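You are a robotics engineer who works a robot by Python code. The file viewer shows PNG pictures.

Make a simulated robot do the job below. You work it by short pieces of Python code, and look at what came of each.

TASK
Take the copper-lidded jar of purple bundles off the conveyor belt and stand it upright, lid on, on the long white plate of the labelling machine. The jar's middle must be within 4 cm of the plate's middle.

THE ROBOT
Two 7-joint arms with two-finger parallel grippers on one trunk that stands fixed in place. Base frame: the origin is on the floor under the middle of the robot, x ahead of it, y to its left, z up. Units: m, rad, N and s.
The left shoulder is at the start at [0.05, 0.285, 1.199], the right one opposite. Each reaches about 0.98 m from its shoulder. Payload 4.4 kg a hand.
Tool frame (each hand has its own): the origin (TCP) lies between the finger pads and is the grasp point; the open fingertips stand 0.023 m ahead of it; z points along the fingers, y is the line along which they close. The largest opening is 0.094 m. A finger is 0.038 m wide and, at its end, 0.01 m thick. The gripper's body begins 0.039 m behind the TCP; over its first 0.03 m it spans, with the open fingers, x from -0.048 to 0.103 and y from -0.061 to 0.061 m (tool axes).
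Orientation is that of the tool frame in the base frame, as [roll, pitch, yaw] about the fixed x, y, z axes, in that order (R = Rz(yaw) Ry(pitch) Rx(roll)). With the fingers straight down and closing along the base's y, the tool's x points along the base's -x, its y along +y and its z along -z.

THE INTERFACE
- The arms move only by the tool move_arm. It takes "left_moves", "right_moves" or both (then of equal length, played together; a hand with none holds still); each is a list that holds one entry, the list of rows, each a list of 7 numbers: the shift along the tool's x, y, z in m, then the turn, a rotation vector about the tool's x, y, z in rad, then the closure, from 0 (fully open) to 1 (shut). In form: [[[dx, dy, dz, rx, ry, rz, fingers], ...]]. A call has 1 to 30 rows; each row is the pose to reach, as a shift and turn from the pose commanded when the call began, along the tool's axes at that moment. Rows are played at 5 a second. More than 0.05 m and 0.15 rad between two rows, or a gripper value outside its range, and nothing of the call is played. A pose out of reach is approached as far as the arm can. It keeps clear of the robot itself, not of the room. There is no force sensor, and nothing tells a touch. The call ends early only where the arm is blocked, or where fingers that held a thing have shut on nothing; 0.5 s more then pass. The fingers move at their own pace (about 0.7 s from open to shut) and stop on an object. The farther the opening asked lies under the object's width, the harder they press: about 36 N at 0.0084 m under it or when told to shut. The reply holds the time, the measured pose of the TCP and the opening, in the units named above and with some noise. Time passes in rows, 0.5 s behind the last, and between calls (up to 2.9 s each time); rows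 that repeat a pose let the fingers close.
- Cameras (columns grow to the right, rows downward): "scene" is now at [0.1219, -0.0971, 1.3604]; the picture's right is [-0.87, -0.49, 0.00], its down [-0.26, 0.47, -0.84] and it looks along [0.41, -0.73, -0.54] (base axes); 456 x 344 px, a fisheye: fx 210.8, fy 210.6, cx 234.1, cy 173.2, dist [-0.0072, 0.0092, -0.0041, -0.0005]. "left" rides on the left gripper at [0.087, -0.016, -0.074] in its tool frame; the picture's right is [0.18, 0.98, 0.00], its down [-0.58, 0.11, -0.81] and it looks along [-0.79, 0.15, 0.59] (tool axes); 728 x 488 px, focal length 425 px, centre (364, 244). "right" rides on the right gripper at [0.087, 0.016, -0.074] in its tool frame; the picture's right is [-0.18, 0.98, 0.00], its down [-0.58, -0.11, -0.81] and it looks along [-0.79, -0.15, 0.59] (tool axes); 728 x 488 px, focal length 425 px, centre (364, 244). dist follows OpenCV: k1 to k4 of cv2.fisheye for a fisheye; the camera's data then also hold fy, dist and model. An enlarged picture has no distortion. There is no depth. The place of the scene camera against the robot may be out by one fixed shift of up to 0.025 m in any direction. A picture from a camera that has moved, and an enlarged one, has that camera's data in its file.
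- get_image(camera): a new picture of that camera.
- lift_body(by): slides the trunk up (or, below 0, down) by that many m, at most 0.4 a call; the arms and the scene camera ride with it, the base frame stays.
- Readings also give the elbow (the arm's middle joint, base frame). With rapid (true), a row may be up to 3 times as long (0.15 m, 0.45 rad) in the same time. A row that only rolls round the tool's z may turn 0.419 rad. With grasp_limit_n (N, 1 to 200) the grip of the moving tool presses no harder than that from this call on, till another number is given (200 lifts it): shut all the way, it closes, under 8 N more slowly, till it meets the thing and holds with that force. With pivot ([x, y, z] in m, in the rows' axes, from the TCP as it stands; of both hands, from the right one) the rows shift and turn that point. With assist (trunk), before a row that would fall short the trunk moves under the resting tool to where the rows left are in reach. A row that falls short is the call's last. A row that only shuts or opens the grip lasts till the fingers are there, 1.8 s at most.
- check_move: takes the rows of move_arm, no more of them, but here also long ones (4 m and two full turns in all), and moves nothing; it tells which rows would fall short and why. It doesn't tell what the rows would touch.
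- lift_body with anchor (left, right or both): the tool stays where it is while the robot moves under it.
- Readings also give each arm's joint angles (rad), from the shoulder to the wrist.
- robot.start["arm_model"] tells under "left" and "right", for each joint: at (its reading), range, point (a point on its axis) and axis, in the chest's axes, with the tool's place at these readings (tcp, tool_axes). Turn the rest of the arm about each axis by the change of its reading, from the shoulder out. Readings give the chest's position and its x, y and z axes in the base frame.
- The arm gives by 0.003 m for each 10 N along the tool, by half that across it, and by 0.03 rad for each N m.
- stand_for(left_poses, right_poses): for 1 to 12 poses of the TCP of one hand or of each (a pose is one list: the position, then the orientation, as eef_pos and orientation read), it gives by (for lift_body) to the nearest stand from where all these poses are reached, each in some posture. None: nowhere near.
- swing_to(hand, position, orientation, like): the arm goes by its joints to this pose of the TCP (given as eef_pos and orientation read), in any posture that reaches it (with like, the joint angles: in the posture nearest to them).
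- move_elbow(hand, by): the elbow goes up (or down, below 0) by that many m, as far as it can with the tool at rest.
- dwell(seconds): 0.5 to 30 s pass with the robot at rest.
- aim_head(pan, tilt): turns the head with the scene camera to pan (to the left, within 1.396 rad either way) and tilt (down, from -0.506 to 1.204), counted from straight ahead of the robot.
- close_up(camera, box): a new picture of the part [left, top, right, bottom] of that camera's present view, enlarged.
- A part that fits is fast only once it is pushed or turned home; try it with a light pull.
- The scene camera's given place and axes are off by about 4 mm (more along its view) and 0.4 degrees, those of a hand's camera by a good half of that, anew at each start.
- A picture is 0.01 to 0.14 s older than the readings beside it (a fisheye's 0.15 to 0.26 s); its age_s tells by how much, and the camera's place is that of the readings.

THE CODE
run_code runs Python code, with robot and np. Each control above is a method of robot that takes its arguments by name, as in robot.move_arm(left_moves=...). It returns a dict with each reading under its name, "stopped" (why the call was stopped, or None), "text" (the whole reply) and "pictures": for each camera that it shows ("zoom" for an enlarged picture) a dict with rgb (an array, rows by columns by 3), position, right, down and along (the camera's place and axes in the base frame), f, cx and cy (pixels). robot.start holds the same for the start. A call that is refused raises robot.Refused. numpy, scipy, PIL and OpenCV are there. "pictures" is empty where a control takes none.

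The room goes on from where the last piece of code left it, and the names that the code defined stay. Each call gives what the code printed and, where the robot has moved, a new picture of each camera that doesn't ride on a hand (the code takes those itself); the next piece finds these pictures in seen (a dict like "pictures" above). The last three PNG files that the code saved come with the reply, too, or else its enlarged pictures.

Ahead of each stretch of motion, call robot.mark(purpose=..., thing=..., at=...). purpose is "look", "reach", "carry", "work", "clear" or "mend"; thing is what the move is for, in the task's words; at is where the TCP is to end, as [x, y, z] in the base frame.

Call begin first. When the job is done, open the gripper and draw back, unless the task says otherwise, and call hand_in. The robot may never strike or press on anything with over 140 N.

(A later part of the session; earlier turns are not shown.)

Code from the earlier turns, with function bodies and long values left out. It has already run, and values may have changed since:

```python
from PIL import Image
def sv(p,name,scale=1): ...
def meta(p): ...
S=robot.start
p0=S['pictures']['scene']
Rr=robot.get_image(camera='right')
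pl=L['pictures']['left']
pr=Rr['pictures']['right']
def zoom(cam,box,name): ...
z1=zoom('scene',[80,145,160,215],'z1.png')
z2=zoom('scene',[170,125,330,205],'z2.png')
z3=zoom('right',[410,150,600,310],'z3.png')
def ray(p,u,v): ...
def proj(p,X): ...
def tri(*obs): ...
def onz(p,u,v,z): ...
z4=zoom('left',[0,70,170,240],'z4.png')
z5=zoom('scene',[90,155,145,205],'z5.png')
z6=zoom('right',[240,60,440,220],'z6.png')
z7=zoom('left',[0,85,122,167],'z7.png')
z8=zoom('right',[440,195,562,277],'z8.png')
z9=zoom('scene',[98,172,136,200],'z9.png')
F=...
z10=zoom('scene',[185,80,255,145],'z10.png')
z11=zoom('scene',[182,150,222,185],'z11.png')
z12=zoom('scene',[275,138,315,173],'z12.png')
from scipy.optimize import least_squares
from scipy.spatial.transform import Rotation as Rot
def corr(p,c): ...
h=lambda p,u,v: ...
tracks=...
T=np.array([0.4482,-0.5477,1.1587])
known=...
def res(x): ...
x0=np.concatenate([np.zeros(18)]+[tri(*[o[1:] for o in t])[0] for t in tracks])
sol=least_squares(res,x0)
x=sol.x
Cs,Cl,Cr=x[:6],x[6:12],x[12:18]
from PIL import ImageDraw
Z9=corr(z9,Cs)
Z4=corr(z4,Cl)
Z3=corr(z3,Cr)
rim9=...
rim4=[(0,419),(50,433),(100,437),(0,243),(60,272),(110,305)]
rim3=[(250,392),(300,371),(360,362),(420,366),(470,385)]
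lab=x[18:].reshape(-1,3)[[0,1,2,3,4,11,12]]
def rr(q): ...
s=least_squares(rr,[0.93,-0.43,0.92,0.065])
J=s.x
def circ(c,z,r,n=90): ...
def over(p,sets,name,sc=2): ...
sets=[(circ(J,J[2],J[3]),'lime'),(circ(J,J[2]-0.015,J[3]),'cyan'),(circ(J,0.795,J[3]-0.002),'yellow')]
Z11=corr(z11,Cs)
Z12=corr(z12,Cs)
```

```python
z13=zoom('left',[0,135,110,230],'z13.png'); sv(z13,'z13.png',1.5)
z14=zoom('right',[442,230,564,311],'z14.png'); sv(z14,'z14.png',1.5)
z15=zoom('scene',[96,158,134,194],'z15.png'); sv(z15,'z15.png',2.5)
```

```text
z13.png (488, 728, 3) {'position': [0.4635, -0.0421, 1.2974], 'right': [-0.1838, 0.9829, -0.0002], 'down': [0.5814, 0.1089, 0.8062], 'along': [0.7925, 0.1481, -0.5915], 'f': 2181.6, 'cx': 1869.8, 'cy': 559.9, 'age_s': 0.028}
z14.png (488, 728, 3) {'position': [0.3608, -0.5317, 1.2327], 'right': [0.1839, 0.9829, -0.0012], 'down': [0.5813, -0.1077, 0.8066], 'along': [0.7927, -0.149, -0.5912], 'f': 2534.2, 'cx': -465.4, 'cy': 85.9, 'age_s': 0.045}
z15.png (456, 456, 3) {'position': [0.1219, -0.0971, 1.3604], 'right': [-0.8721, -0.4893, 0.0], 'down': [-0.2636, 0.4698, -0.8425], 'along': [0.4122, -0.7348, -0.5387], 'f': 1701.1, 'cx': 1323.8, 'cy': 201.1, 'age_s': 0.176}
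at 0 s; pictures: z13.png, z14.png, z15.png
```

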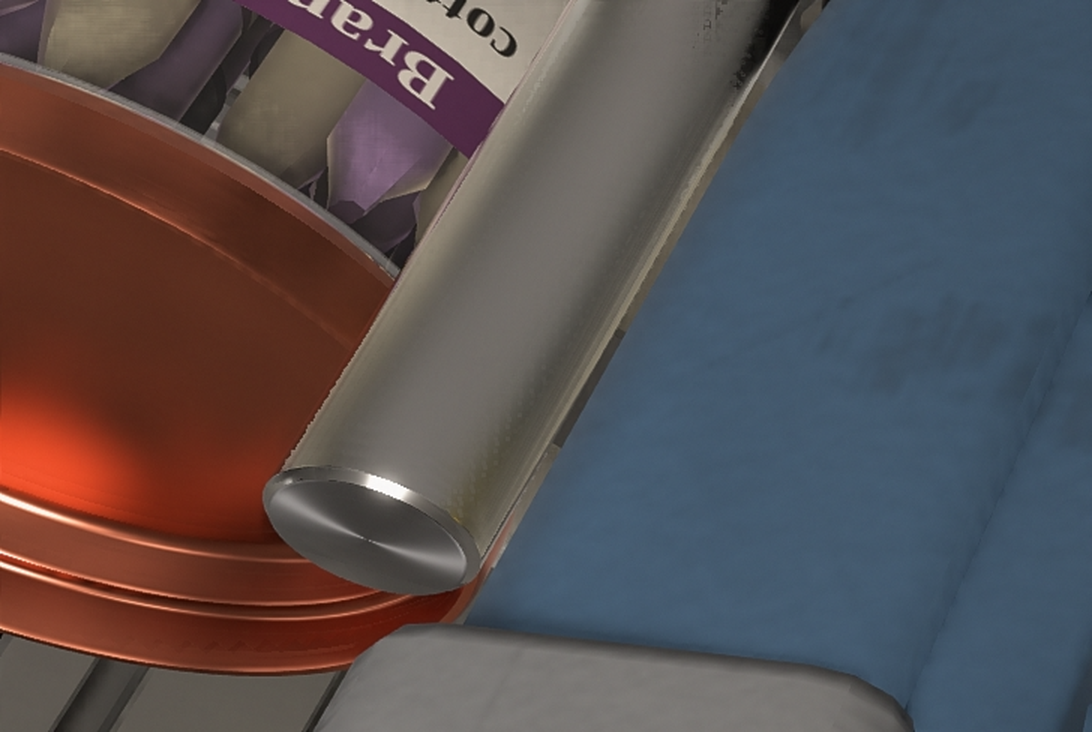

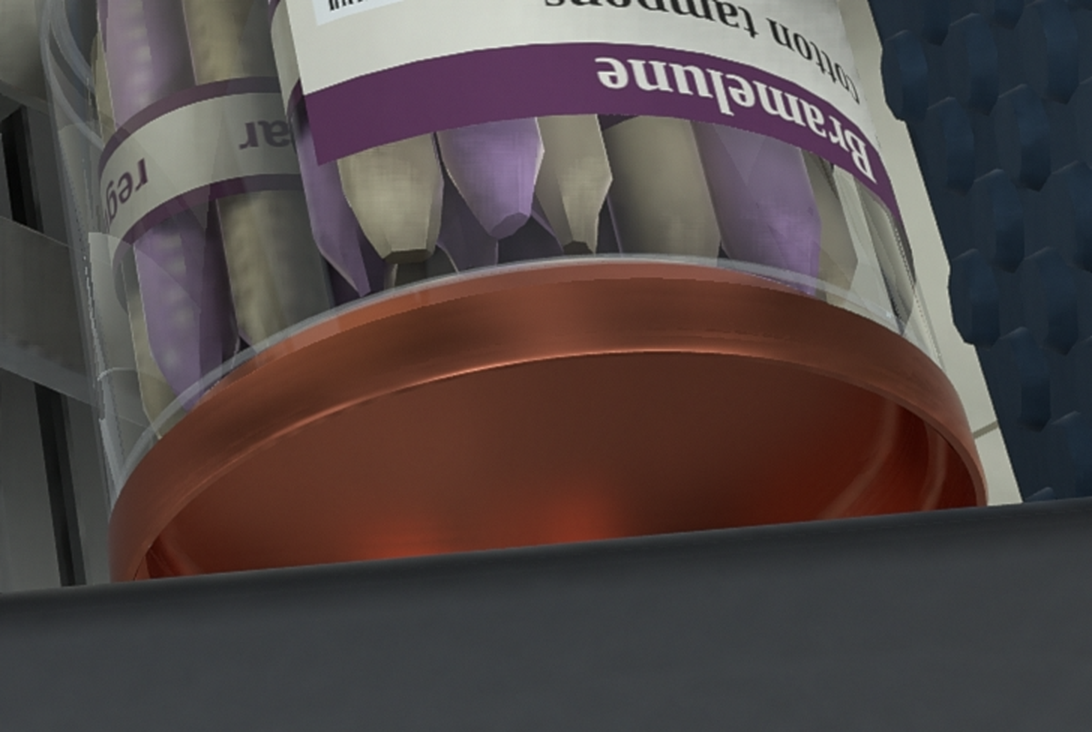

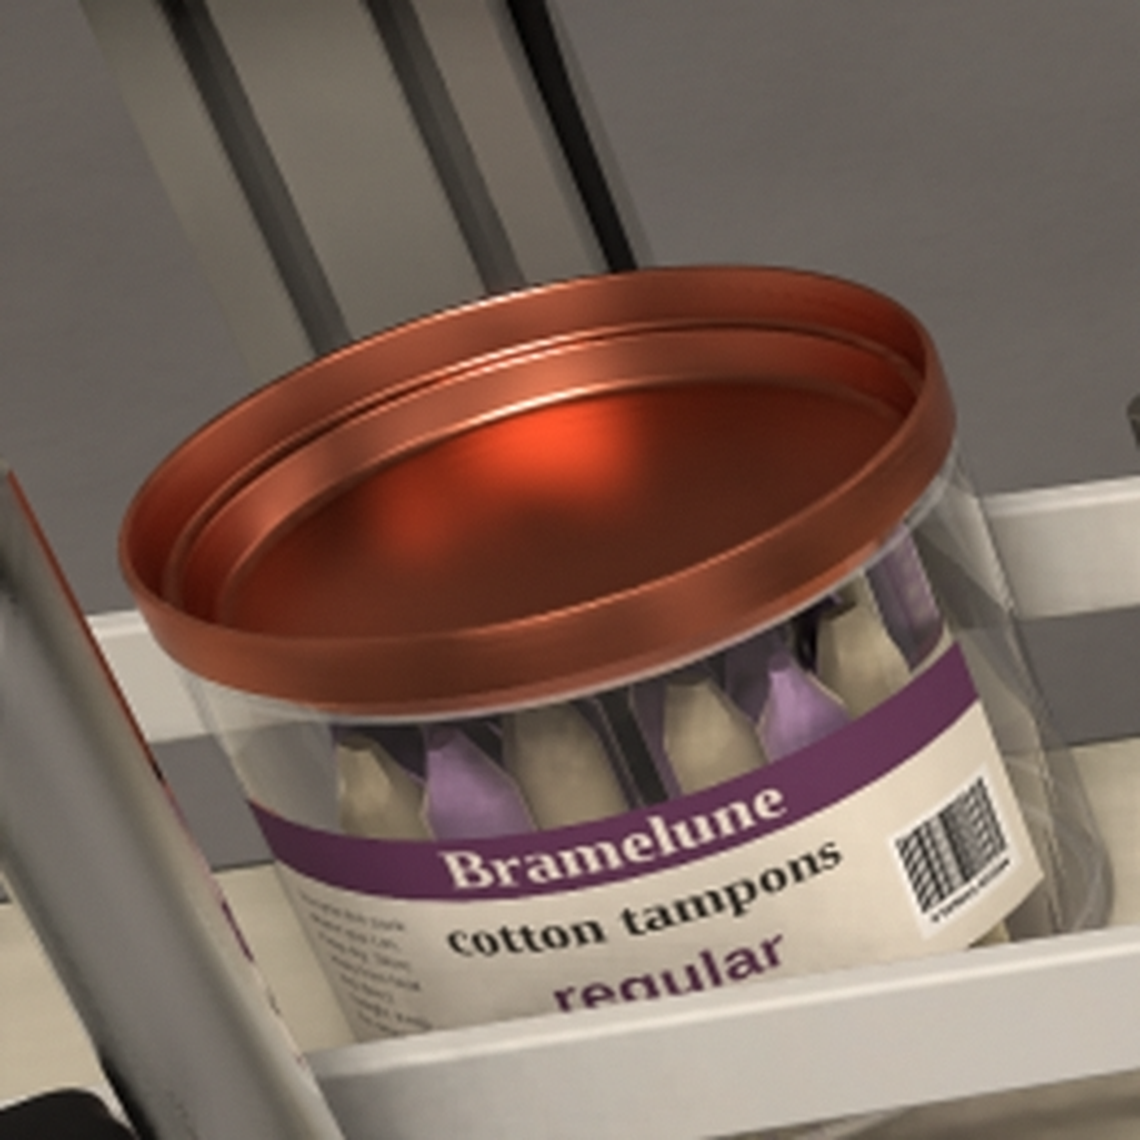

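```python
top=[('s',z15,np.array([(119,548),(150,487),(250,403),(350,349),(450,308),(550,281),(650,267),(750,266),(850,280),(915,318),(200,622),(300,637),(400,638),(500,624),(600,602),(700,568),(800,515),(900,432)])/2.5),
 ('l',z13,np.array([(0,633),(100,657),(200,673),(300,675),(0,153),(100,189),(200,240),(300,306)])/1.5),
 ('r',z14,np.array([(150,540),(200,487),(300,424),(400,389),(500,364),(600,351),(700,350),(800,362),(900,399),(960,444),(987,498),(133,578)])/1.5)]
flo=[('s',z15,np.array([(222,610),(270,540),(350,484),(450,431),(550,397),(650,379),(750,378),(850,395)])/2.5),('l',z13,np.array([(0,498),(100,531),(200,551),(280,555)])/1.5),('r',z14,np.array([(890,430),(870,480),(835,512),(175,565)])/1.5)]
led=[('s',z15,np.array([(175,575),(220,500),(350,414),(450,373),(550,343),(650,327),(750,322),(850,338),(910,372)])/2.5),('l',z13,np.array([(0,557),(100,587),(200,606),(300,610),(380,600)])/1.5),('r',z14,np.array([(935,460),(928,500)])/1.5)]
def res2(y):
    x=y[:-8];q=y[-8:];r=list(res(x));C={'s':x[:6],'l':x[6:12],'r':x[12:18]}
    for S_,z,R,sg in((top,q[2],q[3],0.0007),(led,q[4],q[5],0.001),(flo,q[6],q[7],0.001)):
        for c,p,pts in S_:
            P=corr(p,C[c])
            for u,v in pts: r.append((np.linalg.norm(onz(P,u,v,z)[:2]-q[:2])-R)/sg)
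    lab=x[18:].reshape(-1,3)[[0,1,2,3,4,11,12]]
    r+=list((np.linalg.norm(lab[:,:2]-q[:2],axis=1)-q[3])/0.003)
    return np.array(r)
s2=least_squares(res2,np.concatenate([x,[0.945,-0.43,0.915,0.07,0.90,0.067,0.89,0.063]]))
y=s2.x;q=y[-8:];print(s2.cost,q.round(4));print(y[:18].reshape(3,6).round(4));P3=y[18:-8].reshape(-1,3);print(P3.round(4))
print(np.linalg.norm(P3[[0,1,2,3,4,11,12],:2]-q[:2],axis=1))
print(np.sqrt(np.diag(np.linalg.inv(s2.jac.T@s2.jac)))[-8:].round(4))
Cs,Cl,Cr=y[:6],y[6:12],y[12:18]
sets=[(circ(q,q[2],q[3]),'lime'),(circ(q,q[4],q[5]),'cyan'),(circ(q,q[6],q[7]),'blue'),(circ(q,0.79,q[3]),'yellow')]
over(corr(z9,Cs),sets,'a.png');over(corr(z3,Cr),sets,'c.png',1.5)
```

```text
40.87408463092528 [ 0.9407 -0.4284  0.9181  0.0689  0.9068  0.0646  0.8968  0.0604]
[[ 0.0045  0.015  -0.005   0.0037  0.0007  0.003 ]
 [ 0.0019 -0.0012  0.0009 -0.0002  0.002   0.0007]
 [-0.0003  0.0015  0.0001  0.0029  0.003   0.0008]]
[[ 0.8729 -0.4186  0.8488]
 [ 0.8738 -0.4122  0.8652]
 [ 0.9033 -0.3713  0.8657]
 [ 0.8722 -0.4291  0.8208]
 [ 0.8729 -0.4294  0.8455]
 [ 0.5487 -0.6235  0.9409]
 [ 0.5842 -0.5584  0.9331]
 [ 0.5828 -0.5578  0.9215]
 [ 0.6512 -0.6339  0.9347]
 [ 0.5673 -0.6612  1.0246]
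 [ 0.6142 -0.6041  1.0645]
 [ 0.8795 -0.4591  0.8135]
 [ 0.8804 -0.4595  0.8726]
 [ 0.8462 -0.3016  1.0067]
 [ 0.4218 -0.5858  1.2074]
 [ 0.4218 -0.5677  1.2075]
 [ 0.4216 -0.5238  1.2078]
 [ 0.4213 -0.5059  1.2078]]
[0.0684903  0.06881412 0.06821483 0.06855976 0.06785583 0.06847121
 0.06788289]
[0.0046 0.0018 0.0026 0.0005 0.0028 0.0008 0.0029 0.0008]
at 0 s; pictures: a.png, c.png
```

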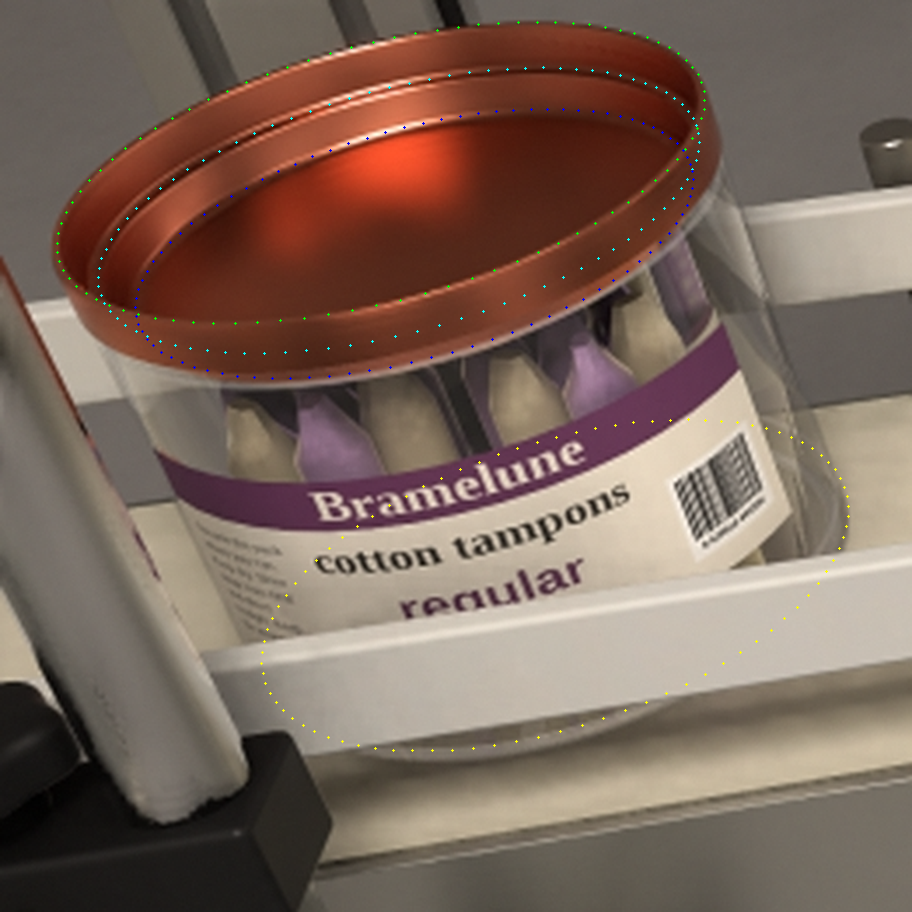

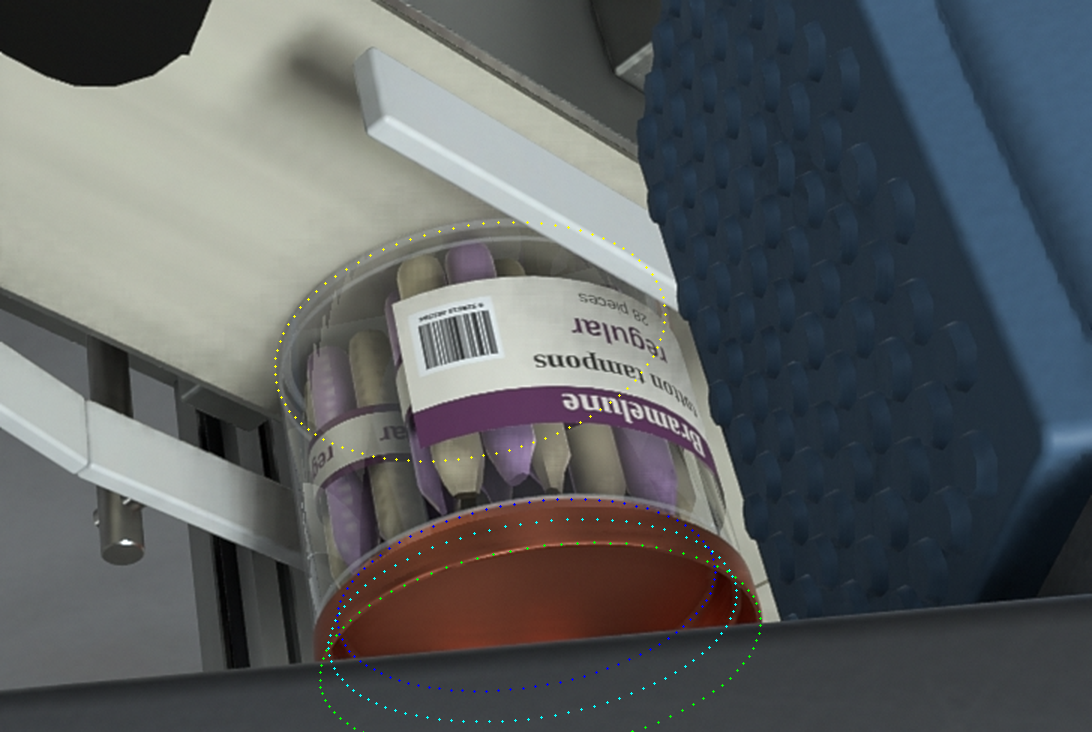

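```python
Z11=corr(z11,Cs);Z12=corr(z12,Cs)
zp=0.934
cs=np.array([onz(Z11,258/2,588/2,zp),onz(Z11,243/2,365/2,zp),onz(Z12,456/2,347/2,zp),onz(Z12,665/2,509/2,zp)]);print(cs,cs.mean(0))
A=cs[0]-cs[3];A/=np.linalg.norm(A);N=np.array([-A[1],A[0],0]);PC=cs.mean(0)
def an(X): return np.round([(X-PC)@A,(X-PC)@N,X[2]],3)
print(A,N,[an(c) for c in cs])
def onn(p,u,v,n):
    o,d=ray(p,u,v);return o+d*(n-(o-PC)@N)/(d@N)
P0=corr(p0,Cs)
for nm,(u,v) in dict(reelc=(320,170),reelb=(322,250),reelr=(397,165),reell=(248,175),small=(480,142),blue=(470,301)).items():
    print(nm,[an(onn(P0,u/2.5,v/2.5,n)) for n in(0,-0.05,-0.1)])
print('jar',an(np.array([q[0],q[1],q[2]])),'pole',an(P3[13]),'r4',an(P3[9]),'r3',an(P3[10]))
z16=zoom('scene',[85,25,225,165],'z16.png'); sv(z16,'z16.png',2)
z17=zoom('scene',[230,95,320,175],'z17.png'); sv(z17,'z17.png',2)
M=S['arm_model']['right']
def fk(qq,ch=np.array([0.0014,-0.0004,1.1984]),M=M):
    R=np.eye(3);t=np.zeros(3);pts=[]
    for i in range(7):
        p=np.array(M['point'][i]);a=np.array(M['axis'][i]);a=a/np.linalg.norm(a)
        pts.append(R@p+t+ch)
        Ri=Rot.from_rotvec(a*(qq[i]-M['at'][i])).as_matrix()
        t=t+R@(p-Ri@p);R=R@Ri
    return R@np.array(M['tcp'])+t+ch,R@np.array(M['tool_axes']).T,np.array(pts)
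for e in(0.035,0.1,0.2,0.3,0.4,0.5):
    qq=np.array(M['at']);qq[3]=e;pp=fk(qq)[2];print(e,np.linalg.norm(pp[5]-pp[1]))
def Rg(az,tilt):
    r=np.array([np.cos(az),np.sin(az),0]);z=r*np.sin(tilt)+np.array([0,0,-np.cos(tilt)]);xx=np.array([np.sin(az),-np.cos(az),0])
    return np.stack([xx,np.cross(z,xx),z],1)
az=np.arctan2(q[1]+0.2854,q[0]-0.0514);print(az)
for tl in(0,5,8,10,12,15):
    p=np.array([q[0]-0.0645*np.cos(az),q[1]-0.0645*np.sin(az),0.922])
    try: print(tl,robot.stand_for(right_poses=[list(p)+list(Rot.from_matrix(Rg(az,np.radians(tl))).as_euler('xyz'))])['text'])
    except Exception as e: print(tl,e)
```

```text
[[ 0.58298041 -0.55740722  0.934     ]
 [ 0.65179811 -0.63470376  0.934     ]
 [ 0.30152975 -0.9806426   0.934     ]
 [ 0.22883139 -0.91235658  0.934     ]] [ 0.44128491 -0.77127754  0.934     ]
[0.70630823 0.70790443 0.        ] [-0.70790443  0.70630823  0.        ] [array([0.251, 0.051, 0.934]), array([ 0.245, -0.053,  0.934]), array([-0.247, -0.049,  0.934]), array([-0.25 ,  0.051,  0.934])]
reelc [array([0.416, 0.   , 1.338]), array([ 0.427, -0.05 ,  1.337]), array([ 0.437, -0.1  ,  1.336])]
reelb [array([0.428, 0.   , 1.231]), array([ 0.439, -0.05 ,  1.222]), array([ 0.451, -0.1  ,  1.213])]
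reelr [array([ 0.315, -0.   ,  1.328]), array([ 0.319, -0.05 ,  1.326]), array([ 0.322, -0.1  ,  1.324])]
reell [array([ 0.516, -0.   ,  1.352]), array([ 0.533, -0.05 ,  1.352]), array([ 0.551, -0.1  ,  1.352])]
small [array([ 0.207, -0.   ,  1.347]), array([ 0.203, -0.05 ,  1.347]), array([ 0.199, -0.1  ,  1.346])]
blue [array([ 0.234, -0.   ,  1.128]), array([ 0.232, -0.05 ,  1.112]), array([ 0.229, -0.1  ,  1.096])]
jar [ 0.595 -0.111  0.918] pole [0.618 0.045 1.007] r4 [ 0.167 -0.011  1.025] r3 [ 0.24  -0.004  1.065]
z16.png (456, 456, 3) {'position': [0.1219, -0.0971, 1.3604], 'right': [-0.8721, -0.4893, 0.0], 'down': [-0.2636, 0.4698, -0.8425], 'along': [0.4122, -0.7348, -0.5387], 'f': 429.5, 'cx': 474.4, 'cy': 472.2, 'age_s': 0.176}
z17.png (456, 456, 3) {'position': [0.1219, -0.0971, 1.3604], 'right': [-0.8721, -0.4893, 0.0], 'down': [-0.2636, 0.4698, -0.8425], 'along': [0.4122, -0.7348, -0.5387], 'f': 958.5, 'cx': 19.4, 'cy': 422.2, 'age_s': 0.176}
0.035 0.8204687503599799
0.1 0.8208705434457966
0.2 0.8197969306629795
0.3 0.8166754760709801
0.4 0.811513995788189
0.5 0.8043254146346226
-0.1594072403631613
0 by: None
5 by: None
8 by: None
10 by: None
12 by: None
15 by: None
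at 0 s; pictures: scene, z16.png, z17.png
```

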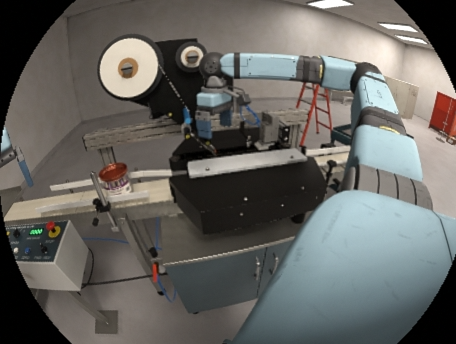

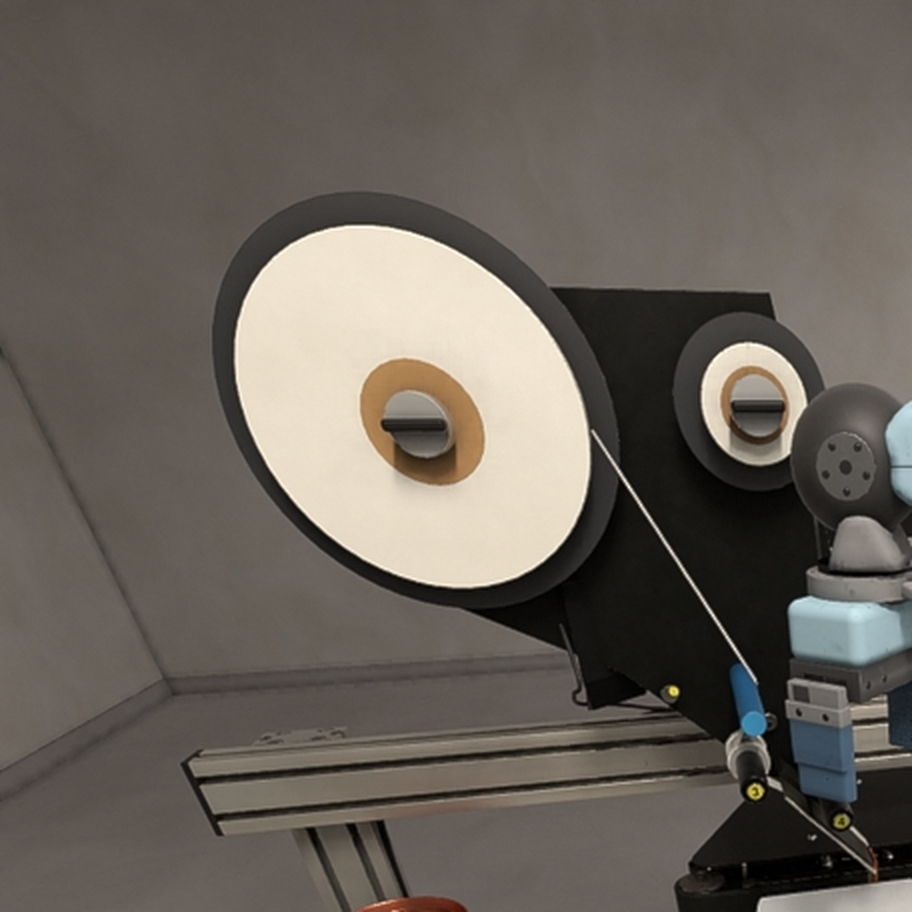

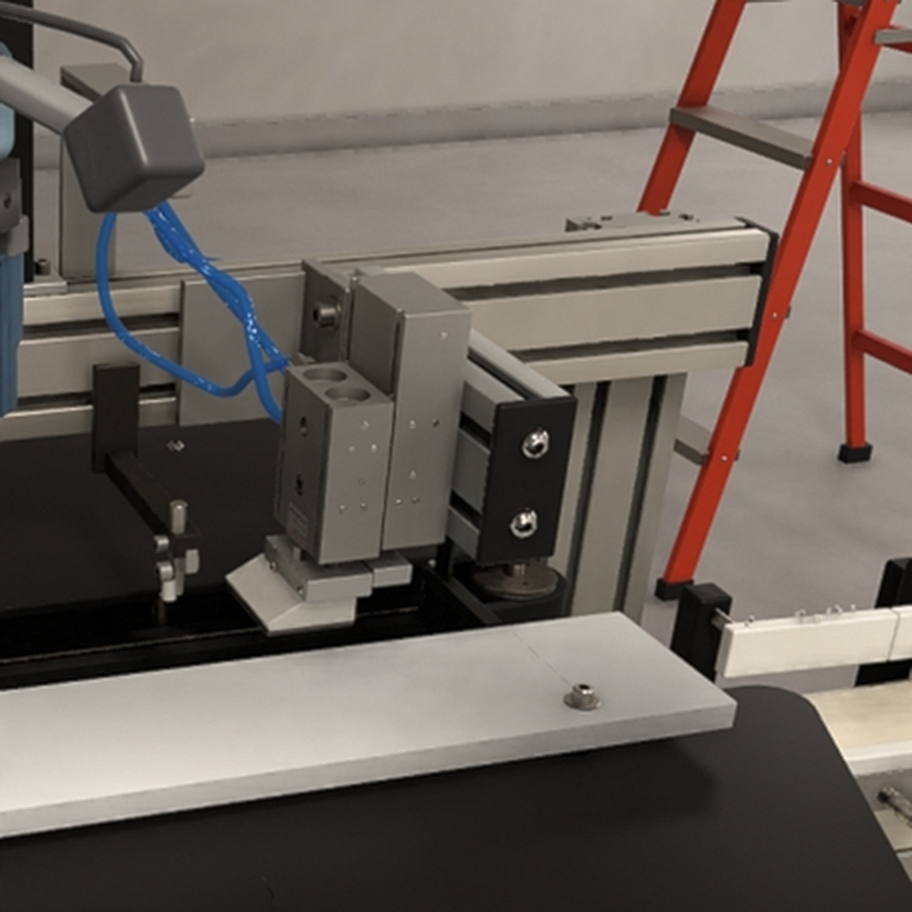

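```python
def cur(r=None):
    r=r or robot.get_image(camera='right')
    return np.array(r['right_eef_pos']),Rot.from_euler('xyz',r['right_orientation']).as_matrix()
print(Rr.keys())
p_c=np.array(S['right_eef_pos']);R_c=Rot.from_euler('xyz',S['right_orientation']).as_matrix()
def row(p,R,g,p0_=None,R0_=None):
    p0_=p_c if p0_ is None else p0_;R0_=R_c if R0_ is None else R0_
    return [float(v) for v in list(R0_.T@(p-p0_))+list(Rot.from_matrix(R0_.T@R).as_rotvec())+[g]]
p=np.array([q[0]-0.0645*np.cos(az),q[1]-0.0645*np.sin(az),0.922])
for tl in(0,6,8,10,12,15,18,20,25,30,40):
    R=Rg(az,np.radians(tl))
    w=p-0.162*R[:,2]
    print(tl,round(np.hypot(w[0]-0.0514,w[1]+0.2854),4),robot.stand_for(right_poses=[list(p)+list(Rot.from_matrix(R).as_euler('xyz'))])['text'])
    print('   ',robot.check_move(right_moves=[[row(p,R,0)]])['text'])
```

```text
dict_keys(['stopped', 'text', 'taken', 'pictures'])
0 0.8362 by: None
    right hand would fall short: row 1 (row 1: joint 1, 2 at its end (1 is at the shoulder); short by 0.156 m and 0.436 rad; no clear posture reaches the last pose from here; with assist the robot looks for a place from which the rows are in reach)
6 0.8193 by: None
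    right hand would fall short: row 1 (row 1: joint 1, 2 at its end (1 is at the shoulder); short by 0.147 m and 0.401 rad; the last pose is in reach with the trunk moved by -0.05 m; with assist the robot looks for a place from which the rows are in reach)
8 0.8137 by: None
    right hand would fall short: row 1 (row 1: joint 1, 2 at its end (1 is at the shoulder); short by 0.143 m and 0.401 rad; another posture of the arm reaches the last pose; with assist the robot looks for a place from which the rows are in reach)
10 0.8081 by: None
    right hand would fall short: row 1 (row 1: joint 1, 2 at its end (1 is at the shoulder); short by 0.14 m and 0.384 rad; another posture of the arm reaches the last pose; with assist the robot looks for a place from which the rows are in reach)
12 0.8026 by: None
    right hand would fall short: row 1 (row 1: joint 1, 2 at its end (1 is at the shoulder); short by 0.137 m and 0.384 rad; another posture of the arm reaches the last pose; with assist the robot looks for a place from which the rows are in reach)
15 0.7943 by: None
    right hand would fall short: row 1 (row 1: joint 1, 2 at its end (1 is at the shoulder); short by 0.132 m and 0.367 rad; another posture of the arm reaches the last pose; with assist the robot looks for a place from which the rows are in reach)
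18 0.7862 by: None
    right hand would fall short: row 1 (row 1: joint 1, 2 at its end (1 is at the shoulder); short by 0.127 m and 0.367 rad; another posture of the arm reaches the last pose; with assist the robot looks for a place from which the rows are in reach)
20 0.7808 by: None
    right hand would fall short: row 1 (row 1: joint 1, 2 at its end (1 is at the shoulder); short by 0.125 m and 0.349 rad; another posture of the arm reaches the last pose; with assist the robot looks for a place from which the rows are in reach)
25 0.7678 by: -0.1
    right hand would fall short: row 1 (row 1: joint 1, 2 at its end (1 is at the shoulder); short by 0.117 m and 0.332 rad; another posture of the arm reaches the last pose; with assist the robot looks for a place from which the rows are in reach)
30 0.7552 by: -0.1
    right hand would fall short: row 1 (row 1: joint 1, 2 at its end (1 is at the shoulder); short by 0.111 m and 0.332 rad; another posture of the arm reaches the last pose; with assist the robot looks for a place from which the rows are in reach)
40 0.7321 by: -0.1
    right hand would fall short: row 1 (row 1: joint 1, 2 at its end (1 is at the shoulder); short by 0.102 m and 0.297 rad; another posture of the arm reaches the last pose; with assist the robot looks for a place from which the rows are in reach)
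at 0 s; pictures: scene
```

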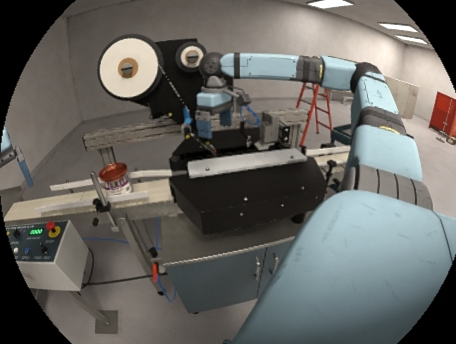

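```python
Z1=corr(z1,Cs);Z3=corr(z3,Cr);PR=corr(pr,Cr);PL=corr(pl,Cl);Z2=corr(z2,Cs);Z5=corr(z5,Cs);Z4=corr(z4,Cl)
for nm,o in dict(rail_top=((Z1,402,269),(Z3,245,88)),rail_bot=((Z1,406,292),(Z3,248,32)),farpost=((Z1,343,173),(Z3,82,367)),farrail=((Z1,378,183),(Z3,55,315)),stop=((P0,127/2.5,563/2.5),(PL,293,191)),clamp=((Z5,175,366),(Z4,240,120)),hood=((Z2,2,268),(PR,430,159))).items():
    X,e=tri(*o);print(nm,X.round(3),an(X),e)
lo=np.array(M['range'])[:,0];hi=np.array(M['range'])[:,1]
def ik(p,R,q0,ch=np.array([0.0014,-0.0004,1.1984]),w=0.002):
    def f(qq):
        P,Q,_=fk(qq,ch);return np.concatenate([P-p,0.3*Rot.from_matrix(R.T@Q).as_rotvec(),w*(qq-q0)])
    s=least_squares(f,np.clip(q0,lo+1e-3,hi-1e-3),bounds=(lo,hi));return s.x,np.linalg.norm(s.fun[:6])
q0=np.array(M['at'])
rad=np.array([np.cos(az),np.sin(az),0])
G=np.array([q[0],q[1],0.922])-0.0645*rad
pre=G-0.07*rad+[0,0,0.135]
print(pre,an(pre))
for seed in([1.57,0.5,1.5,0.8,1.57,-1.5,-1.2],[1.3,0.4,0.8,0.8,2.3,-1.6,-1.3],[1.4,0.5,1.15,0.8,2.0,-1.6,-1.3],[1.2,0.3,0.4,0.8,2.7,-1.7,-1.4]):
    qq,e=ik(pre,Rg(az,np.radians(8)),np.array(seed));print(qq.round(3),e)
    for t in np.linspace(0,1,9):
        P,Q,pp=fk(q0+(qq-q0)*t);print('  ',P.round(3),'tcp',an(P),'wr',an(pp[5]),'cam',an(P+Q@[0.087,0.016,-0.074]),'el',an(pp[3]),Q[:,2].round(2))
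```

```text
rail_top [ 0.758 -0.474  0.848] [ 0.434 -0.014  0.848] [0.0016, 0.0016]
rail_bot [ 0.753 -0.469  0.823] [ 0.434 -0.007  0.823] [0.0, 0.0]
farpost [ 0.951 -0.559  0.855] [ 0.511 -0.211  0.855] [0.0006, 0.0006]
farrail [ 0.905 -0.568  0.851] [ 0.472 -0.185  0.851] [0.0001, 0.0001]
stop [ 0.914 -0.061  0.883] [0.837 0.167 0.883] [0.0002, 0.0002]
clamp [ 0.851 -0.325  0.853] [0.605 0.025 0.853] [0.0, 0.0]
hood [ 0.655 -0.518  0.917] [0.33  0.027 0.917] [0.0002, 0.0002]
[ 0.80792682 -0.40702782  1.057     ] [ 0.517 -0.002  1.057]
[ 1.13   0.291 -0.224  0.971  0.347 -1.928 -1.407] 2.2931810994925385e-05
   [ 0.449 -0.548  1.157] tcp [0.163 0.152 1.157] wr [0.163 0.153 1.319] cam [0.113 0.225 1.231] el [-0.201  0.319  1.318] [ 0. -0. -1.]
   [ 0.474 -0.615  1.152] tcp [0.134 0.087 1.152] wr [0.116 0.103 1.312] cam [0.07  0.162 1.212] el [-0.217  0.313  1.239] [ 0.14  0.01 -0.99]
   [ 0.5   -0.666  1.128] tcp [0.116 0.033 1.128] wr [0.087 0.058 1.285] cam [0.042 0.105 1.179] el [-0.205  0.302  1.161] [ 0.24  0.02 -0.97]
   [ 0.535 -0.694  1.091] tcp [ 0.121 -0.011  1.091] wr [0.085 0.018 1.246] cam [0.038 0.054 1.137] el [-0.167  0.288  1.092] [ 0.28  0.03 -0.96]
   [ 0.582 -0.692  1.051] tcp [ 0.155 -0.043  1.051] wr [ 0.117 -0.016  1.206] cam [0.064 0.011 1.096] el [-0.105  0.272  1.038] [ 0.29  0.05 -0.96]
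   [ 0.64  -0.659  1.02 ] tcp [ 0.22  -0.061  1.02 ] wr [ 0.182 -0.038  1.176] cam [ 0.122 -0.023  1.068] el [-0.026  0.258  1.005] [ 0.26  0.07 -0.96]
   [ 0.703 -0.596  1.008] tcp [ 0.308 -0.062  1.008] wr [ 0.275 -0.044  1.165] cam [ 0.207 -0.045  1.06 ] el [0.065 0.251 0.995] [ 0.22  0.07 -0.97]
   [ 0.762 -0.51   1.02 ] tcp [ 0.411 -0.043  1.02 ] wr [ 0.386 -0.028  1.179] cam [ 0.313 -0.05   1.08 ] el [0.159 0.255 1.009] [ 0.17  0.05 -0.98]
   [ 0.808 -0.407  1.057] tcp [ 0.517 -0.002  1.057] wr [0.504 0.016 1.217] cam [ 0.431 -0.032  1.128] el [0.25  0.273 1.044] [ 0.14 -0.02 -0.99]
[ 1.221  0.472 -0.652  0.971  0.79  -1.815 -1.222] 2.3193443392714817e-05
   [ 0.449 -0.548  1.157] tcp [0.163 0.152 1.157] wr [0.163 0.153 1.319] cam [0.113 0.225 1.231] el [-0.201  0.319  1.318] [ 0. -0. -1.]
   [ 0.469 -0.61   1.142] tcp [0.133 0.094 1.142] wr [0.117 0.101 1.303] cam [0.071 0.167 1.207] el [-0.217  0.315  1.248] [ 0.1   0.04 -0.99]
   [ 0.493 -0.653  1.109] tcp [0.12  0.046 1.109] wr [0.092 0.056 1.268] cam [0.048 0.114 1.167] el [-0.209  0.304  1.178] [ 0.16  0.08 -0.98]
   [ 0.529 -0.671  1.068] tcp [0.133 0.008 1.068] wr [0.097 0.017 1.225] cam [0.05  0.068 1.122] el [-0.177  0.288  1.116] [ 0.19  0.12 -0.97]
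   [ 0.578 -0.661  1.029] tcp [ 0.175 -0.019  1.029] wr [ 0.135 -0.014  1.186] cam [0.082 0.027 1.08 ] el [-0.123  0.268  1.068] [ 0.2   0.15 -0.97]
   [ 0.637 -0.625  1.003] tcp [ 0.242 -0.035  1.003] wr [ 0.203 -0.033  1.16 ] cam [ 0.143 -0.007  1.054] el [-0.053  0.25   1.04 ] [ 0.18  0.16 -0.97]
   [ 0.7   -0.566  0.997] tcp [ 0.328 -0.039  0.997] wr [ 0.294 -0.037  1.155] cam [ 0.227 -0.031  1.051] el [0.028 0.235 1.033] [ 0.15  0.14 -0.98]
   [ 0.76  -0.491  1.015] tcp [ 0.423 -0.028  1.015] wr [ 0.398 -0.022  1.175] cam [ 0.326 -0.041  1.075] el [0.113 0.229 1.048] [ 0.13  0.08 -0.99]
   [ 0.808 -0.407  1.057] tcp [ 0.517 -0.002  1.057] wr [0.504 0.016 1.217] cam [ 0.431 -0.032  1.128] el [0.197 0.236 1.083] [ 0.14 -0.02 -0.99]
[ 1.17   0.397 -0.458  0.971  0.6   -1.874 -1.296] 2.3190356656858923e-05
   [ 0.449 -0.548  1.157] tcp [0.163 0.152 1.157] wr [0.163 0.153 1.319] cam [0.113 0.225 1.231] el [-0.201  0.319  1.318] [ 0. -0. -1.]
   [ 0.471 -0.612  1.146] tcp [0.133 0.091 1.146] wr [0.117 0.102 1.307] cam [0.071 0.165 1.209] el [-0.217  0.314  1.244] [ 0.12  0.03 -0.99]
   [ 0.496 -0.659  1.117] tcp [0.118 0.041 1.117] wr [0.09  0.057 1.276] cam [0.045 0.11  1.172] el [-0.208  0.303  1.171] [ 0.19  0.05 -0.98]
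   [ 0.531 -0.681  1.078] tcp [0.128 0.    1.078] wr [0.092 0.017 1.235] cam [0.045 0.062 1.129] el [-0.173  0.288  1.106] [ 0.23  0.08 -0.97]
   [ 0.58  -0.674  1.039] tcp [ 0.166 -0.029  1.039] wr [ 0.128 -0.015  1.195] cam [0.075 0.02  1.088] el [-0.117  0.27   1.055] [ 0.23  0.11 -0.97]
   [ 0.638 -0.639  1.011] tcp [ 0.233 -0.046  1.011] wr [ 0.194 -0.036  1.168] cam [ 0.134 -0.014  1.061] el [-0.043  0.253  1.024] [ 0.21  0.12 -0.97]
   [ 0.701 -0.579  1.002] tcp [ 0.32  -0.049  1.002] wr [ 0.286 -0.04   1.16 ] cam [ 0.218 -0.037  1.056] el [0.042 0.242 1.015] [ 0.18  0.11 -0.98]
   [ 0.761 -0.5    1.017] tcp [ 0.418 -0.034  1.017] wr [ 0.393 -0.025  1.177] cam [ 0.32  -0.045  1.078] el [0.131 0.24  1.029] [ 0.15  0.07 -0.99]
   [ 0.808 -0.407  1.057] tcp [ 0.517 -0.002  1.057] wr [0.504 0.016 1.217] cam [ 0.431 -0.032  1.128] el [0.218 0.251 1.062] [ 0.14 -0.02 -0.99]
[ 1.299  0.543 -0.881  0.971  0.993 -1.735 -1.156] 2.4747911479993175e-05
   [ 0.449 -0.548  1.157] tcp [0.163 0.152 1.157] wr [0.163 0.153 1.319] cam [0.113 0.225 1.231] el [-0.201  0.319  1.318] [ 0. -0. -1.]
   [ 0.467 -0.608  1.137] tcp [0.133 0.097 1.137] wr [0.116 0.1   1.298] cam [0.072 0.168 1.203] el [-0.218  0.316  1.251] [ 0.09  0.06 -0.99]
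   [ 0.491 -0.647  1.1  ] tcp [0.123 0.052 1.1  ] wr [0.093 0.055 1.259] cam [0.05  0.118 1.161] el [-0.21   0.305  1.185] [ 0.14  0.12 -0.98]
   [ 0.527 -0.661  1.056] tcp [0.139 0.017 1.056] wr [0.101 0.017 1.214] cam [0.056 0.074 1.113] el [-0.18   0.288  1.126] [ 0.16  0.17 -0.97]
   [ 0.577 -0.646  1.017] tcp [ 0.184 -0.008  1.017] wr [ 0.143 -0.013  1.174] cam [0.091 0.034 1.07 ] el [-0.129  0.267  1.082] [ 0.16  0.2  -0.97]
   [ 0.637 -0.608  0.993] tcp [ 0.254 -0.023  0.993] wr [ 0.213 -0.031  1.149] cam [1.540e-01 1.000e-03 1.045e+00] el [-0.062  0.245  1.057] [ 0.14  0.21 -0.97]
   [ 0.7   -0.551  0.99 ] tcp [ 0.339 -0.027  0.99 ] wr [ 0.304 -0.033  1.148] cam [ 0.237 -0.023  1.043] el [0.016 0.228 1.054] [ 0.12  0.18 -0.98]
   [ 0.759 -0.481  1.011] tcp [ 0.429 -0.02   1.011] wr [ 0.405 -0.018  1.171] cam [ 0.332 -0.035  1.071] el [0.097 0.219 1.073] [ 0.12  0.1  -0.99]
   [ 0.808 -0.407  1.057] tcp [ 0.517 -0.002  1.057] wr [0.504 0.016 1.217] cam [ 0.431 -0.032  1.128] el [0.177 0.222 1.112] [ 0.14 -0.02 -0.99]
at 0 s; pictures: none, as the robot has not moved
```

```python
import itertools
GP=np.array([[sx*0.019,sy*0.057,0.023] for sx in(-1,1) for sy in(-1,1)]+[[sx*0.03,sy*0.066,zz] for sx in(-1,1) for sy in(-1,1) for zz in(-0.039,-0.09)]+[[0.11,yy,zz] for yy in(-0.005,0.04) for zz in(-0.06,-0.11)]+[[0.04*np.cos(t),0.04*np.sin(t),-0.162] for t in np.arange(8)*np.pi/4])
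def pathinfo(qq,n=17):
    out=[];Ps=[]
    for t in np.linspace(0,1,n):
        P,Q,pp=fk(q0+(qq-q0)*t);W=P+GP@Q.T;out.append(((W-PC)@N).min());Ps.append(P)
    Ps=np.array(Ps);d=Ps[-1]-Ps[0];d/=np.linalg.norm(d);e=Ps-Ps[0];dev=np.linalg.norm(e-np.outer(e@d,d),axis=1).max()
    return min(out),dev,min(Ps[0,2],Ps[-1,2])-Ps[:,2].min(),np.linalg.norm(np.diff(Ps,axis=0),axis=1).sum(),out[0]
def ik3(p,R,j3,q0_,ch=np.array([0.0014,-0.0004,1.1984])):
    def f(qq):
        P,Q,_=fk(qq,ch);return np.concatenate([P-p,0.3*Rot.from_matrix(R.T@Q).as_rotvec(),[0.1*(qq[2]-j3)]])
    s=least_squares(f,np.clip(q0_,lo+1e-3,hi-1e-3),bounds=(lo,hi));return s.x,np.linalg.norm(s.fun)
out=[]
for X,Y,Zz,j3 in itertools.product((0.52,0.58,0.64,0.70),(-0.44,-0.38,-0.32),(1.03,1.10),(-1.2,-0.8,-0.4,0.0)):
    p=np.array([X,Y,Zz]);qq,e=ik3(p,Rg(az,np.radians(8)),j3,np.array([0.9,0.9,j3,1.6,1.0,-1.7,-0.9]))
    if e<1e-3: out.append((pathinfo(qq),p,qq))
out.sort(key=lambda o:-o[0][0])
for o in out[:60]: print(np.round(o[0],3),o[1],o[2].round(2),fk(o[2])[2][3].round(2))
```

```text
[0.08  0.072 0.034 0.32  0.085] [ 0.52 -0.32  1.1 ] [ 1.08  0.92 -0.8   2.07  1.34 -1.97 -0.45] [ 0.29 -0.61  1.09]
[0.08  0.07  0.032 0.319 0.085] [ 0.52 -0.32  1.1 ] [ 1.4   1.04 -1.2   2.07  1.47 -1.75 -0.42] [ 0.28 -0.64  1.17]
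[0.078 0.085 0.012 0.346 0.085] [ 0.52 -0.32  1.03] [ 0.92  0.93 -0.8   2.09  1.21 -1.87 -0.49] [ 0.27 -0.61  1.05]
[0.078 0.082 0.01  0.344 0.085] [ 0.52 -0.32  1.03] [ 1.24  1.05 -1.2   2.09  1.34 -1.67 -0.42] [ 0.27 -0.64  1.13]
[0.078 0.061 0.022 0.259 0.085] [ 0.52 -0.38  1.1 ] [ 1.07  1.07 -0.8   2.05  1.38 -1.89 -0.58] [ 0.25 -0.65  1.11]
[0.078 0.063 0.024 0.263 0.085] [ 0.52 -0.38  1.1 ] [ 1.39  1.16 -1.2   2.05  1.48 -1.72 -0.56] [ 0.23 -0.66  1.17]
[0.076 0.073 0.004 0.288 0.085] [ 0.52 -0.38  1.03] [ 0.91  1.08 -0.8   2.06  1.27 -1.78 -0.6 ] [ 0.23 -0.65  1.08]
[0.076 0.073 0.004 0.291 0.085] [ 0.52 -0.38  1.03] [ 1.24  1.17 -1.2   2.06  1.37 -1.61 -0.56] [ 0.22 -0.67  1.15]
[0.073 0.053 0.013 0.207 0.085] [ 0.52 -0.44  1.1 ] [ 1.06  1.2  -0.8   2.01  1.42 -1.81 -0.72] [ 0.2  -0.67  1.13]
[0.072 0.057 0.016 0.216 0.085] [ 0.52 -0.44  1.1 ] [ 1.39  1.27 -1.2   2.01  1.5  -1.68 -0.7 ] [ 0.19 -0.68  1.18]
[0.071 0.064 0.    0.239 0.085] [ 0.52 -0.44  1.03] [ 0.9   1.21 -0.8   2.02  1.32 -1.69 -0.73] [ 0.19 -0.67  1.11]
[0.071 0.063 0.    0.237 0.085] [ 0.52 -0.44  1.03] [ 0.62  1.04 -0.4   2.02  1.17 -1.9  -0.8 ] [ 0.19 -0.64  1.03]
[0.07  0.067 0.001 0.246 0.085] [ 0.52 -0.44  1.03] [ 1.23  1.28 -1.2   2.02  1.4  -1.56 -0.7 ] [ 0.18 -0.68  1.16]
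[0.063 0.084 0.043 0.363 0.085] [ 0.58 -0.32  1.1 ] [ 1.4   0.95 -1.2   1.9   1.42 -1.76 -0.51] [ 0.31 -0.61  1.16]
[0.062 0.095 0.017 0.385 0.085] [ 0.58 -0.32  1.03] [ 1.26  0.95 -1.2   1.91  1.32 -1.67 -0.52] [ 0.3  -0.62  1.13]
[0.062 0.086 0.044 0.367 0.085] [ 0.58 -0.32  1.1 ] [ 1.11  0.82 -0.8   1.9   1.25 -1.98 -0.57] [ 0.32 -0.58  1.08]
[0.061 0.098 0.02  0.389 0.085] [ 0.58 -0.32  1.03] [ 0.97  0.83 -0.8   1.91  1.15 -1.89 -0.59] [ 0.3  -0.59  1.04]
[0.058 0.076 0.034 0.313 0.085] [ 0.58 -0.38  1.1 ] [ 1.4   1.06 -1.2   1.87  1.44 -1.72 -0.63] [ 0.27 -0.64  1.17]
[0.057 0.076 0.033 0.312 0.085] [ 0.58 -0.38  1.1 ] [ 1.1   0.95 -0.8   1.87  1.29 -1.92 -0.67] [ 0.29 -0.62  1.1 ]
[0.056 0.087 0.011 0.336 0.085] [ 0.58 -0.38  1.03] [ 1.26  1.06 -1.2   1.89  1.34 -1.63 -0.64] [ 0.26 -0.64  1.14]
[0.056 0.088 0.01  0.336 0.085] [ 0.58 -0.38  1.03] [ 0.96  0.96 -0.8   1.89  1.2  -1.81 -0.69] [ 0.27 -0.62  1.07]
[0.048 0.073 0.027 0.272 0.085] [ 0.58 -0.44  1.1 ] [ 1.4   1.15 -1.2   1.83  1.45 -1.7  -0.76] [ 0.24 -0.66  1.17]
[0.047 0.071 0.023 0.267 0.085] [ 0.58 -0.44  1.1 ] [ 1.1   1.06 -0.8   1.83  1.32 -1.86 -0.8 ] [ 0.25 -0.65  1.11]
[0.047 0.082 0.006 0.296 0.085] [ 0.58 -0.44  1.03] [ 1.26  1.16 -1.2   1.84  1.37 -1.59 -0.76] [ 0.23 -0.66  1.15]
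[0.046 0.08  0.004 0.292 0.085] [ 0.58 -0.44  1.03] [ 0.95  1.07 -0.8   1.84  1.25 -1.75 -0.81] [ 0.23 -0.65  1.09]
[0.044 0.082 0.005 0.293 0.085] [ 0.58 -0.44  1.03] [ 0.71  0.87 -0.4   1.84  1.03 -1.98 -0.92] [ 0.25 -0.6   1.  ]
[0.037 0.111 0.027 0.438 0.085] [ 0.64 -0.32  1.03] [ 1.29  0.85 -1.2   1.71  1.29 -1.67 -0.61] [ 0.33 -0.59  1.12]
[0.037 0.102 0.055 0.42  0.085] [ 0.64 -0.32  1.1 ] [ 1.41  0.85 -1.2   1.7   1.38 -1.75 -0.61] [ 0.34 -0.59  1.16]
[0.034 0.116 0.028 0.444 0.085] [ 0.64 -0.32  1.03] [ 1.02  0.73 -0.8   1.71  1.08 -1.89 -0.71] [ 0.33 -0.55  1.04]
[0.034 0.105 0.055 0.426 0.085] [ 0.64 -0.32  1.1 ] [ 1.14  0.72 -0.8   1.7   1.16 -1.98 -0.68] [ 0.35 -0.55  1.08]
[0.029 0.104 0.021 0.393 0.085] [ 0.64 -0.38  1.03] [ 1.28  0.95 -1.2   1.69  1.32 -1.63 -0.72] [ 0.3  -0.62  1.13]
[0.028 0.095 0.047 0.376 0.085] [ 0.64 -0.38  1.1 ] [ 1.41  0.94 -1.2   1.68  1.39 -1.73 -0.72] [ 0.31 -0.61  1.16]
[0.026 0.106 0.019 0.396 0.085] [ 0.64 -0.38  1.03] [ 1.01  0.84 -0.8   1.69  1.13 -1.83 -0.8 ] [ 0.31 -0.59  1.06]
[0.025 0.097 0.044 0.377 0.085] [ 0.64 -0.38  1.1 ] [ 1.14  0.83 -0.8   1.68  1.2  -1.93 -0.78] [ 0.32 -0.59  1.09]
[0.016 0.1   0.016 0.357 0.085] [ 0.64 -0.44  1.03] [ 1.28  1.03 -1.2   1.65  1.34 -1.6  -0.84] [ 0.27 -0.64  1.14]
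[0.014 0.093 0.041 0.34  0.085] [ 0.64 -0.44  1.1 ] [ 1.41  1.03 -1.2   1.64  1.41 -1.7  -0.84] [ 0.28 -0.64  1.17]
[0.011 0.1   0.012 0.357 0.085] [ 0.64 -0.44  1.03] [ 1.01  0.94 -0.8   1.65  1.17 -1.78 -0.9 ] [ 0.28 -0.62  1.07]
[0.01  0.093 0.035 0.338 0.085] [ 0.64 -0.44  1.1 ] [ 1.14  0.93 -0.8   1.64  1.23 -1.88 -0.89] [ 0.3  -0.61  1.1 ]
[0.006 0.132 0.041 0.502 0.085] [ 0.7  -0.32  1.03] [ 1.31  0.74 -1.2   1.5   1.26 -1.66 -0.72] [ 0.36 -0.56  1.12]
[0.004 0.125 0.071 0.489 0.085] [ 0.7  -0.32  1.1 ] [ 1.43  0.74 -1.2   1.49  1.33 -1.74 -0.72] [ 0.37 -0.55  1.16]
[0.004 0.104 0.011 0.362 0.085] [ 0.64 -0.44  1.03] [ 0.8   0.73 -0.4   1.65  0.89 -2.   -1.04] [ 0.29 -0.56  0.99]
[-0.     0.138  0.039  0.511  0.085] [ 0.7  -0.32  1.03] [ 1.07  0.63 -0.8   1.5   1.   -1.87 -0.82] [ 0.36 -0.52  1.04]
[-0.002  0.13   0.067  0.497  0.085] [ 0.7  -0.32  1.1 ] [ 1.19  0.62 -0.8   1.49  1.07 -1.96 -0.81] [ 0.38 -0.52  1.08]
[-0.005  0.125  0.034  0.461  0.085] [ 0.7  -0.38  1.03] [ 1.31  0.83 -1.2   1.48  1.29 -1.63 -0.82] [ 0.34 -0.58  1.13]
[-0.006  0.119  0.063  0.448  0.085] [ 0.7  -0.38  1.1 ] [ 1.43  0.83 -1.2   1.47  1.35 -1.72 -0.82] [ 0.35 -0.58  1.16]
[-0.011  0.129  0.03   0.467  0.085] [ 0.7  -0.38  1.03] [ 1.08  0.72 -0.8   1.48  1.05 -1.82 -0.91] [ 0.34 -0.55  1.06]
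[-0.012  0.123  0.057  0.453  0.085] [ 0.7  -0.38  1.1 ] [ 1.19  0.72 -0.8   1.47  1.1  -1.92 -0.9 ] [ 0.36 -0.55  1.09]
[-0.024  0.121  0.029  0.429  0.085] [ 0.7  -0.44  1.03] [ 1.32  0.91 -1.2   1.43  1.31 -1.6  -0.93] [ 0.32 -0.6   1.14]
[-0.027  0.117  0.057  0.417  0.085] [ 0.7  -0.44  1.1 ] [ 1.43  0.9  -1.2   1.42  1.36 -1.7  -0.94] [ 0.33 -0.6   1.17]
[-0.032  0.124  0.022  0.432  0.085] [ 0.7  -0.44  1.03] [ 1.08  0.81 -0.8   1.43  1.09 -1.78 -1.  ] [ 0.32 -0.58  1.07]
[-0.034  0.12   0.048  0.419  0.085] [ 0.7  -0.44  1.1 ] [ 1.19  0.8  -0.8   1.42  1.13 -1.88 -1.  ] [ 0.34 -0.58  1.1 ]
[-0.041  0.131  0.019  0.442  0.085] [ 0.7  -0.44  1.03] [ 0.9   0.61 -0.4   1.43  0.76 -1.98 -1.16] [ 0.34 -0.52  1.  ]
at 0 s; pictures: none, as the robot has not moved
```

```python
p1=np.array([0.55,-0.40,1.10]);R1=Rg(az,np.radians(8))
qq,e=ik3(p1,R1,-0.9,np.array([1.1,1.0,-0.9,1.9,1.3,-1.8,-0.6]));print(qq,e,pathinfo(qq))
robot.mark(purpose='reach',thing='copper-lidded jar',at=[float(v) for v in G])
r=robot.swing_to(hand='right',position=p1.tolist(),orientation=Rot.from_matrix(R1).as_euler('xyz').tolist(),like=qq.tolist());print(r['text'])
if not r['stopped']:
    r=robot.lift_body(by=float(1.10-r['chest position'][2]));print(r['text'])
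pr1=robot.get_image(camera='right')['pictures']['right'];sv(pr1,'r1.png')
```

```text
[ 1.15782043  1.0862542  -0.9         1.95161073  1.38401274 -1.83419731
 -0.65724945] 1.515062372174738e-11 (np.float64(0.06684689684306784), np.float64(0.06529223998273168), np.float64(0.024069873781270124), np.float64(0.267004877163472), np.float64(0.08460823203868723))
time_s: 3.3
left_eef_pos: [0.5488, -0.026, 1.2241]
left_orientation: [-3.14, 0.0, 3.141]
left_gripper_width: 0.0937
left_joint angles: [1.815, 0.211, -1.426, 1.538, -1.333, 1.77, -1.775]
left_elbow: [0.4527, 0.3535, 1.3046]
right_eef_pos: [0.5504, -0.3991, 1.1]
right_orientation: [-3.007, 0.0, -1.732]
right_gripper_width: 0.094
right_joint angles: [1.143, 1.075, -0.88, 1.944, 1.377, -1.848, -0.66]
right_elbow: [0.247, -0.6458, 1.1201]
trunk travel left (down, up): [-0.278, 0.285]
chest position: [0.0014, -0.0003, 1.1981]
chest axes: [[1.0, 0.0, 0.0], [0.0, 1.0, -0.0002], [0.0, 0.0002, 1.0]]
head pan, tilt: [-1.059, 0.569]
time_s: 5.1
left_eef_pos: [0.5492, -0.0247, 1.1263]
left_orientation: [-3.138, 0.0, 3.141]
left_gripper_width: 0.0937
left_joint angles: [1.813, 0.211, -1.422, 1.538, -1.335, 1.772, -1.775]
left_elbow: [0.4513, 0.3554, 1.2015]
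right_eef_pos: [0.5512, -0.3993, 1.0032]
right_orientation: [-3.004, 0.003, -1.734]
right_gripper_width: 0.094
right_joint angles: [1.143, 1.079, -0.88, 1.946, 1.379, -1.845, -0.658]
right_elbow: [0.2496, -0.6474, 1.0261]
trunk travel left (down, up): [-0.18, 0.383]
chest position: [-0.0001, -0.0002, 1.1005]
chest axes: [[1.0, 0.0, 0.0004], [0.0, 1.0, -0.0002], [-0.0004, 0.0002, 1.0]]
head pan, tilt: [-1.059, 0.569]
at 5 s; pictures: scene, r1.png
```

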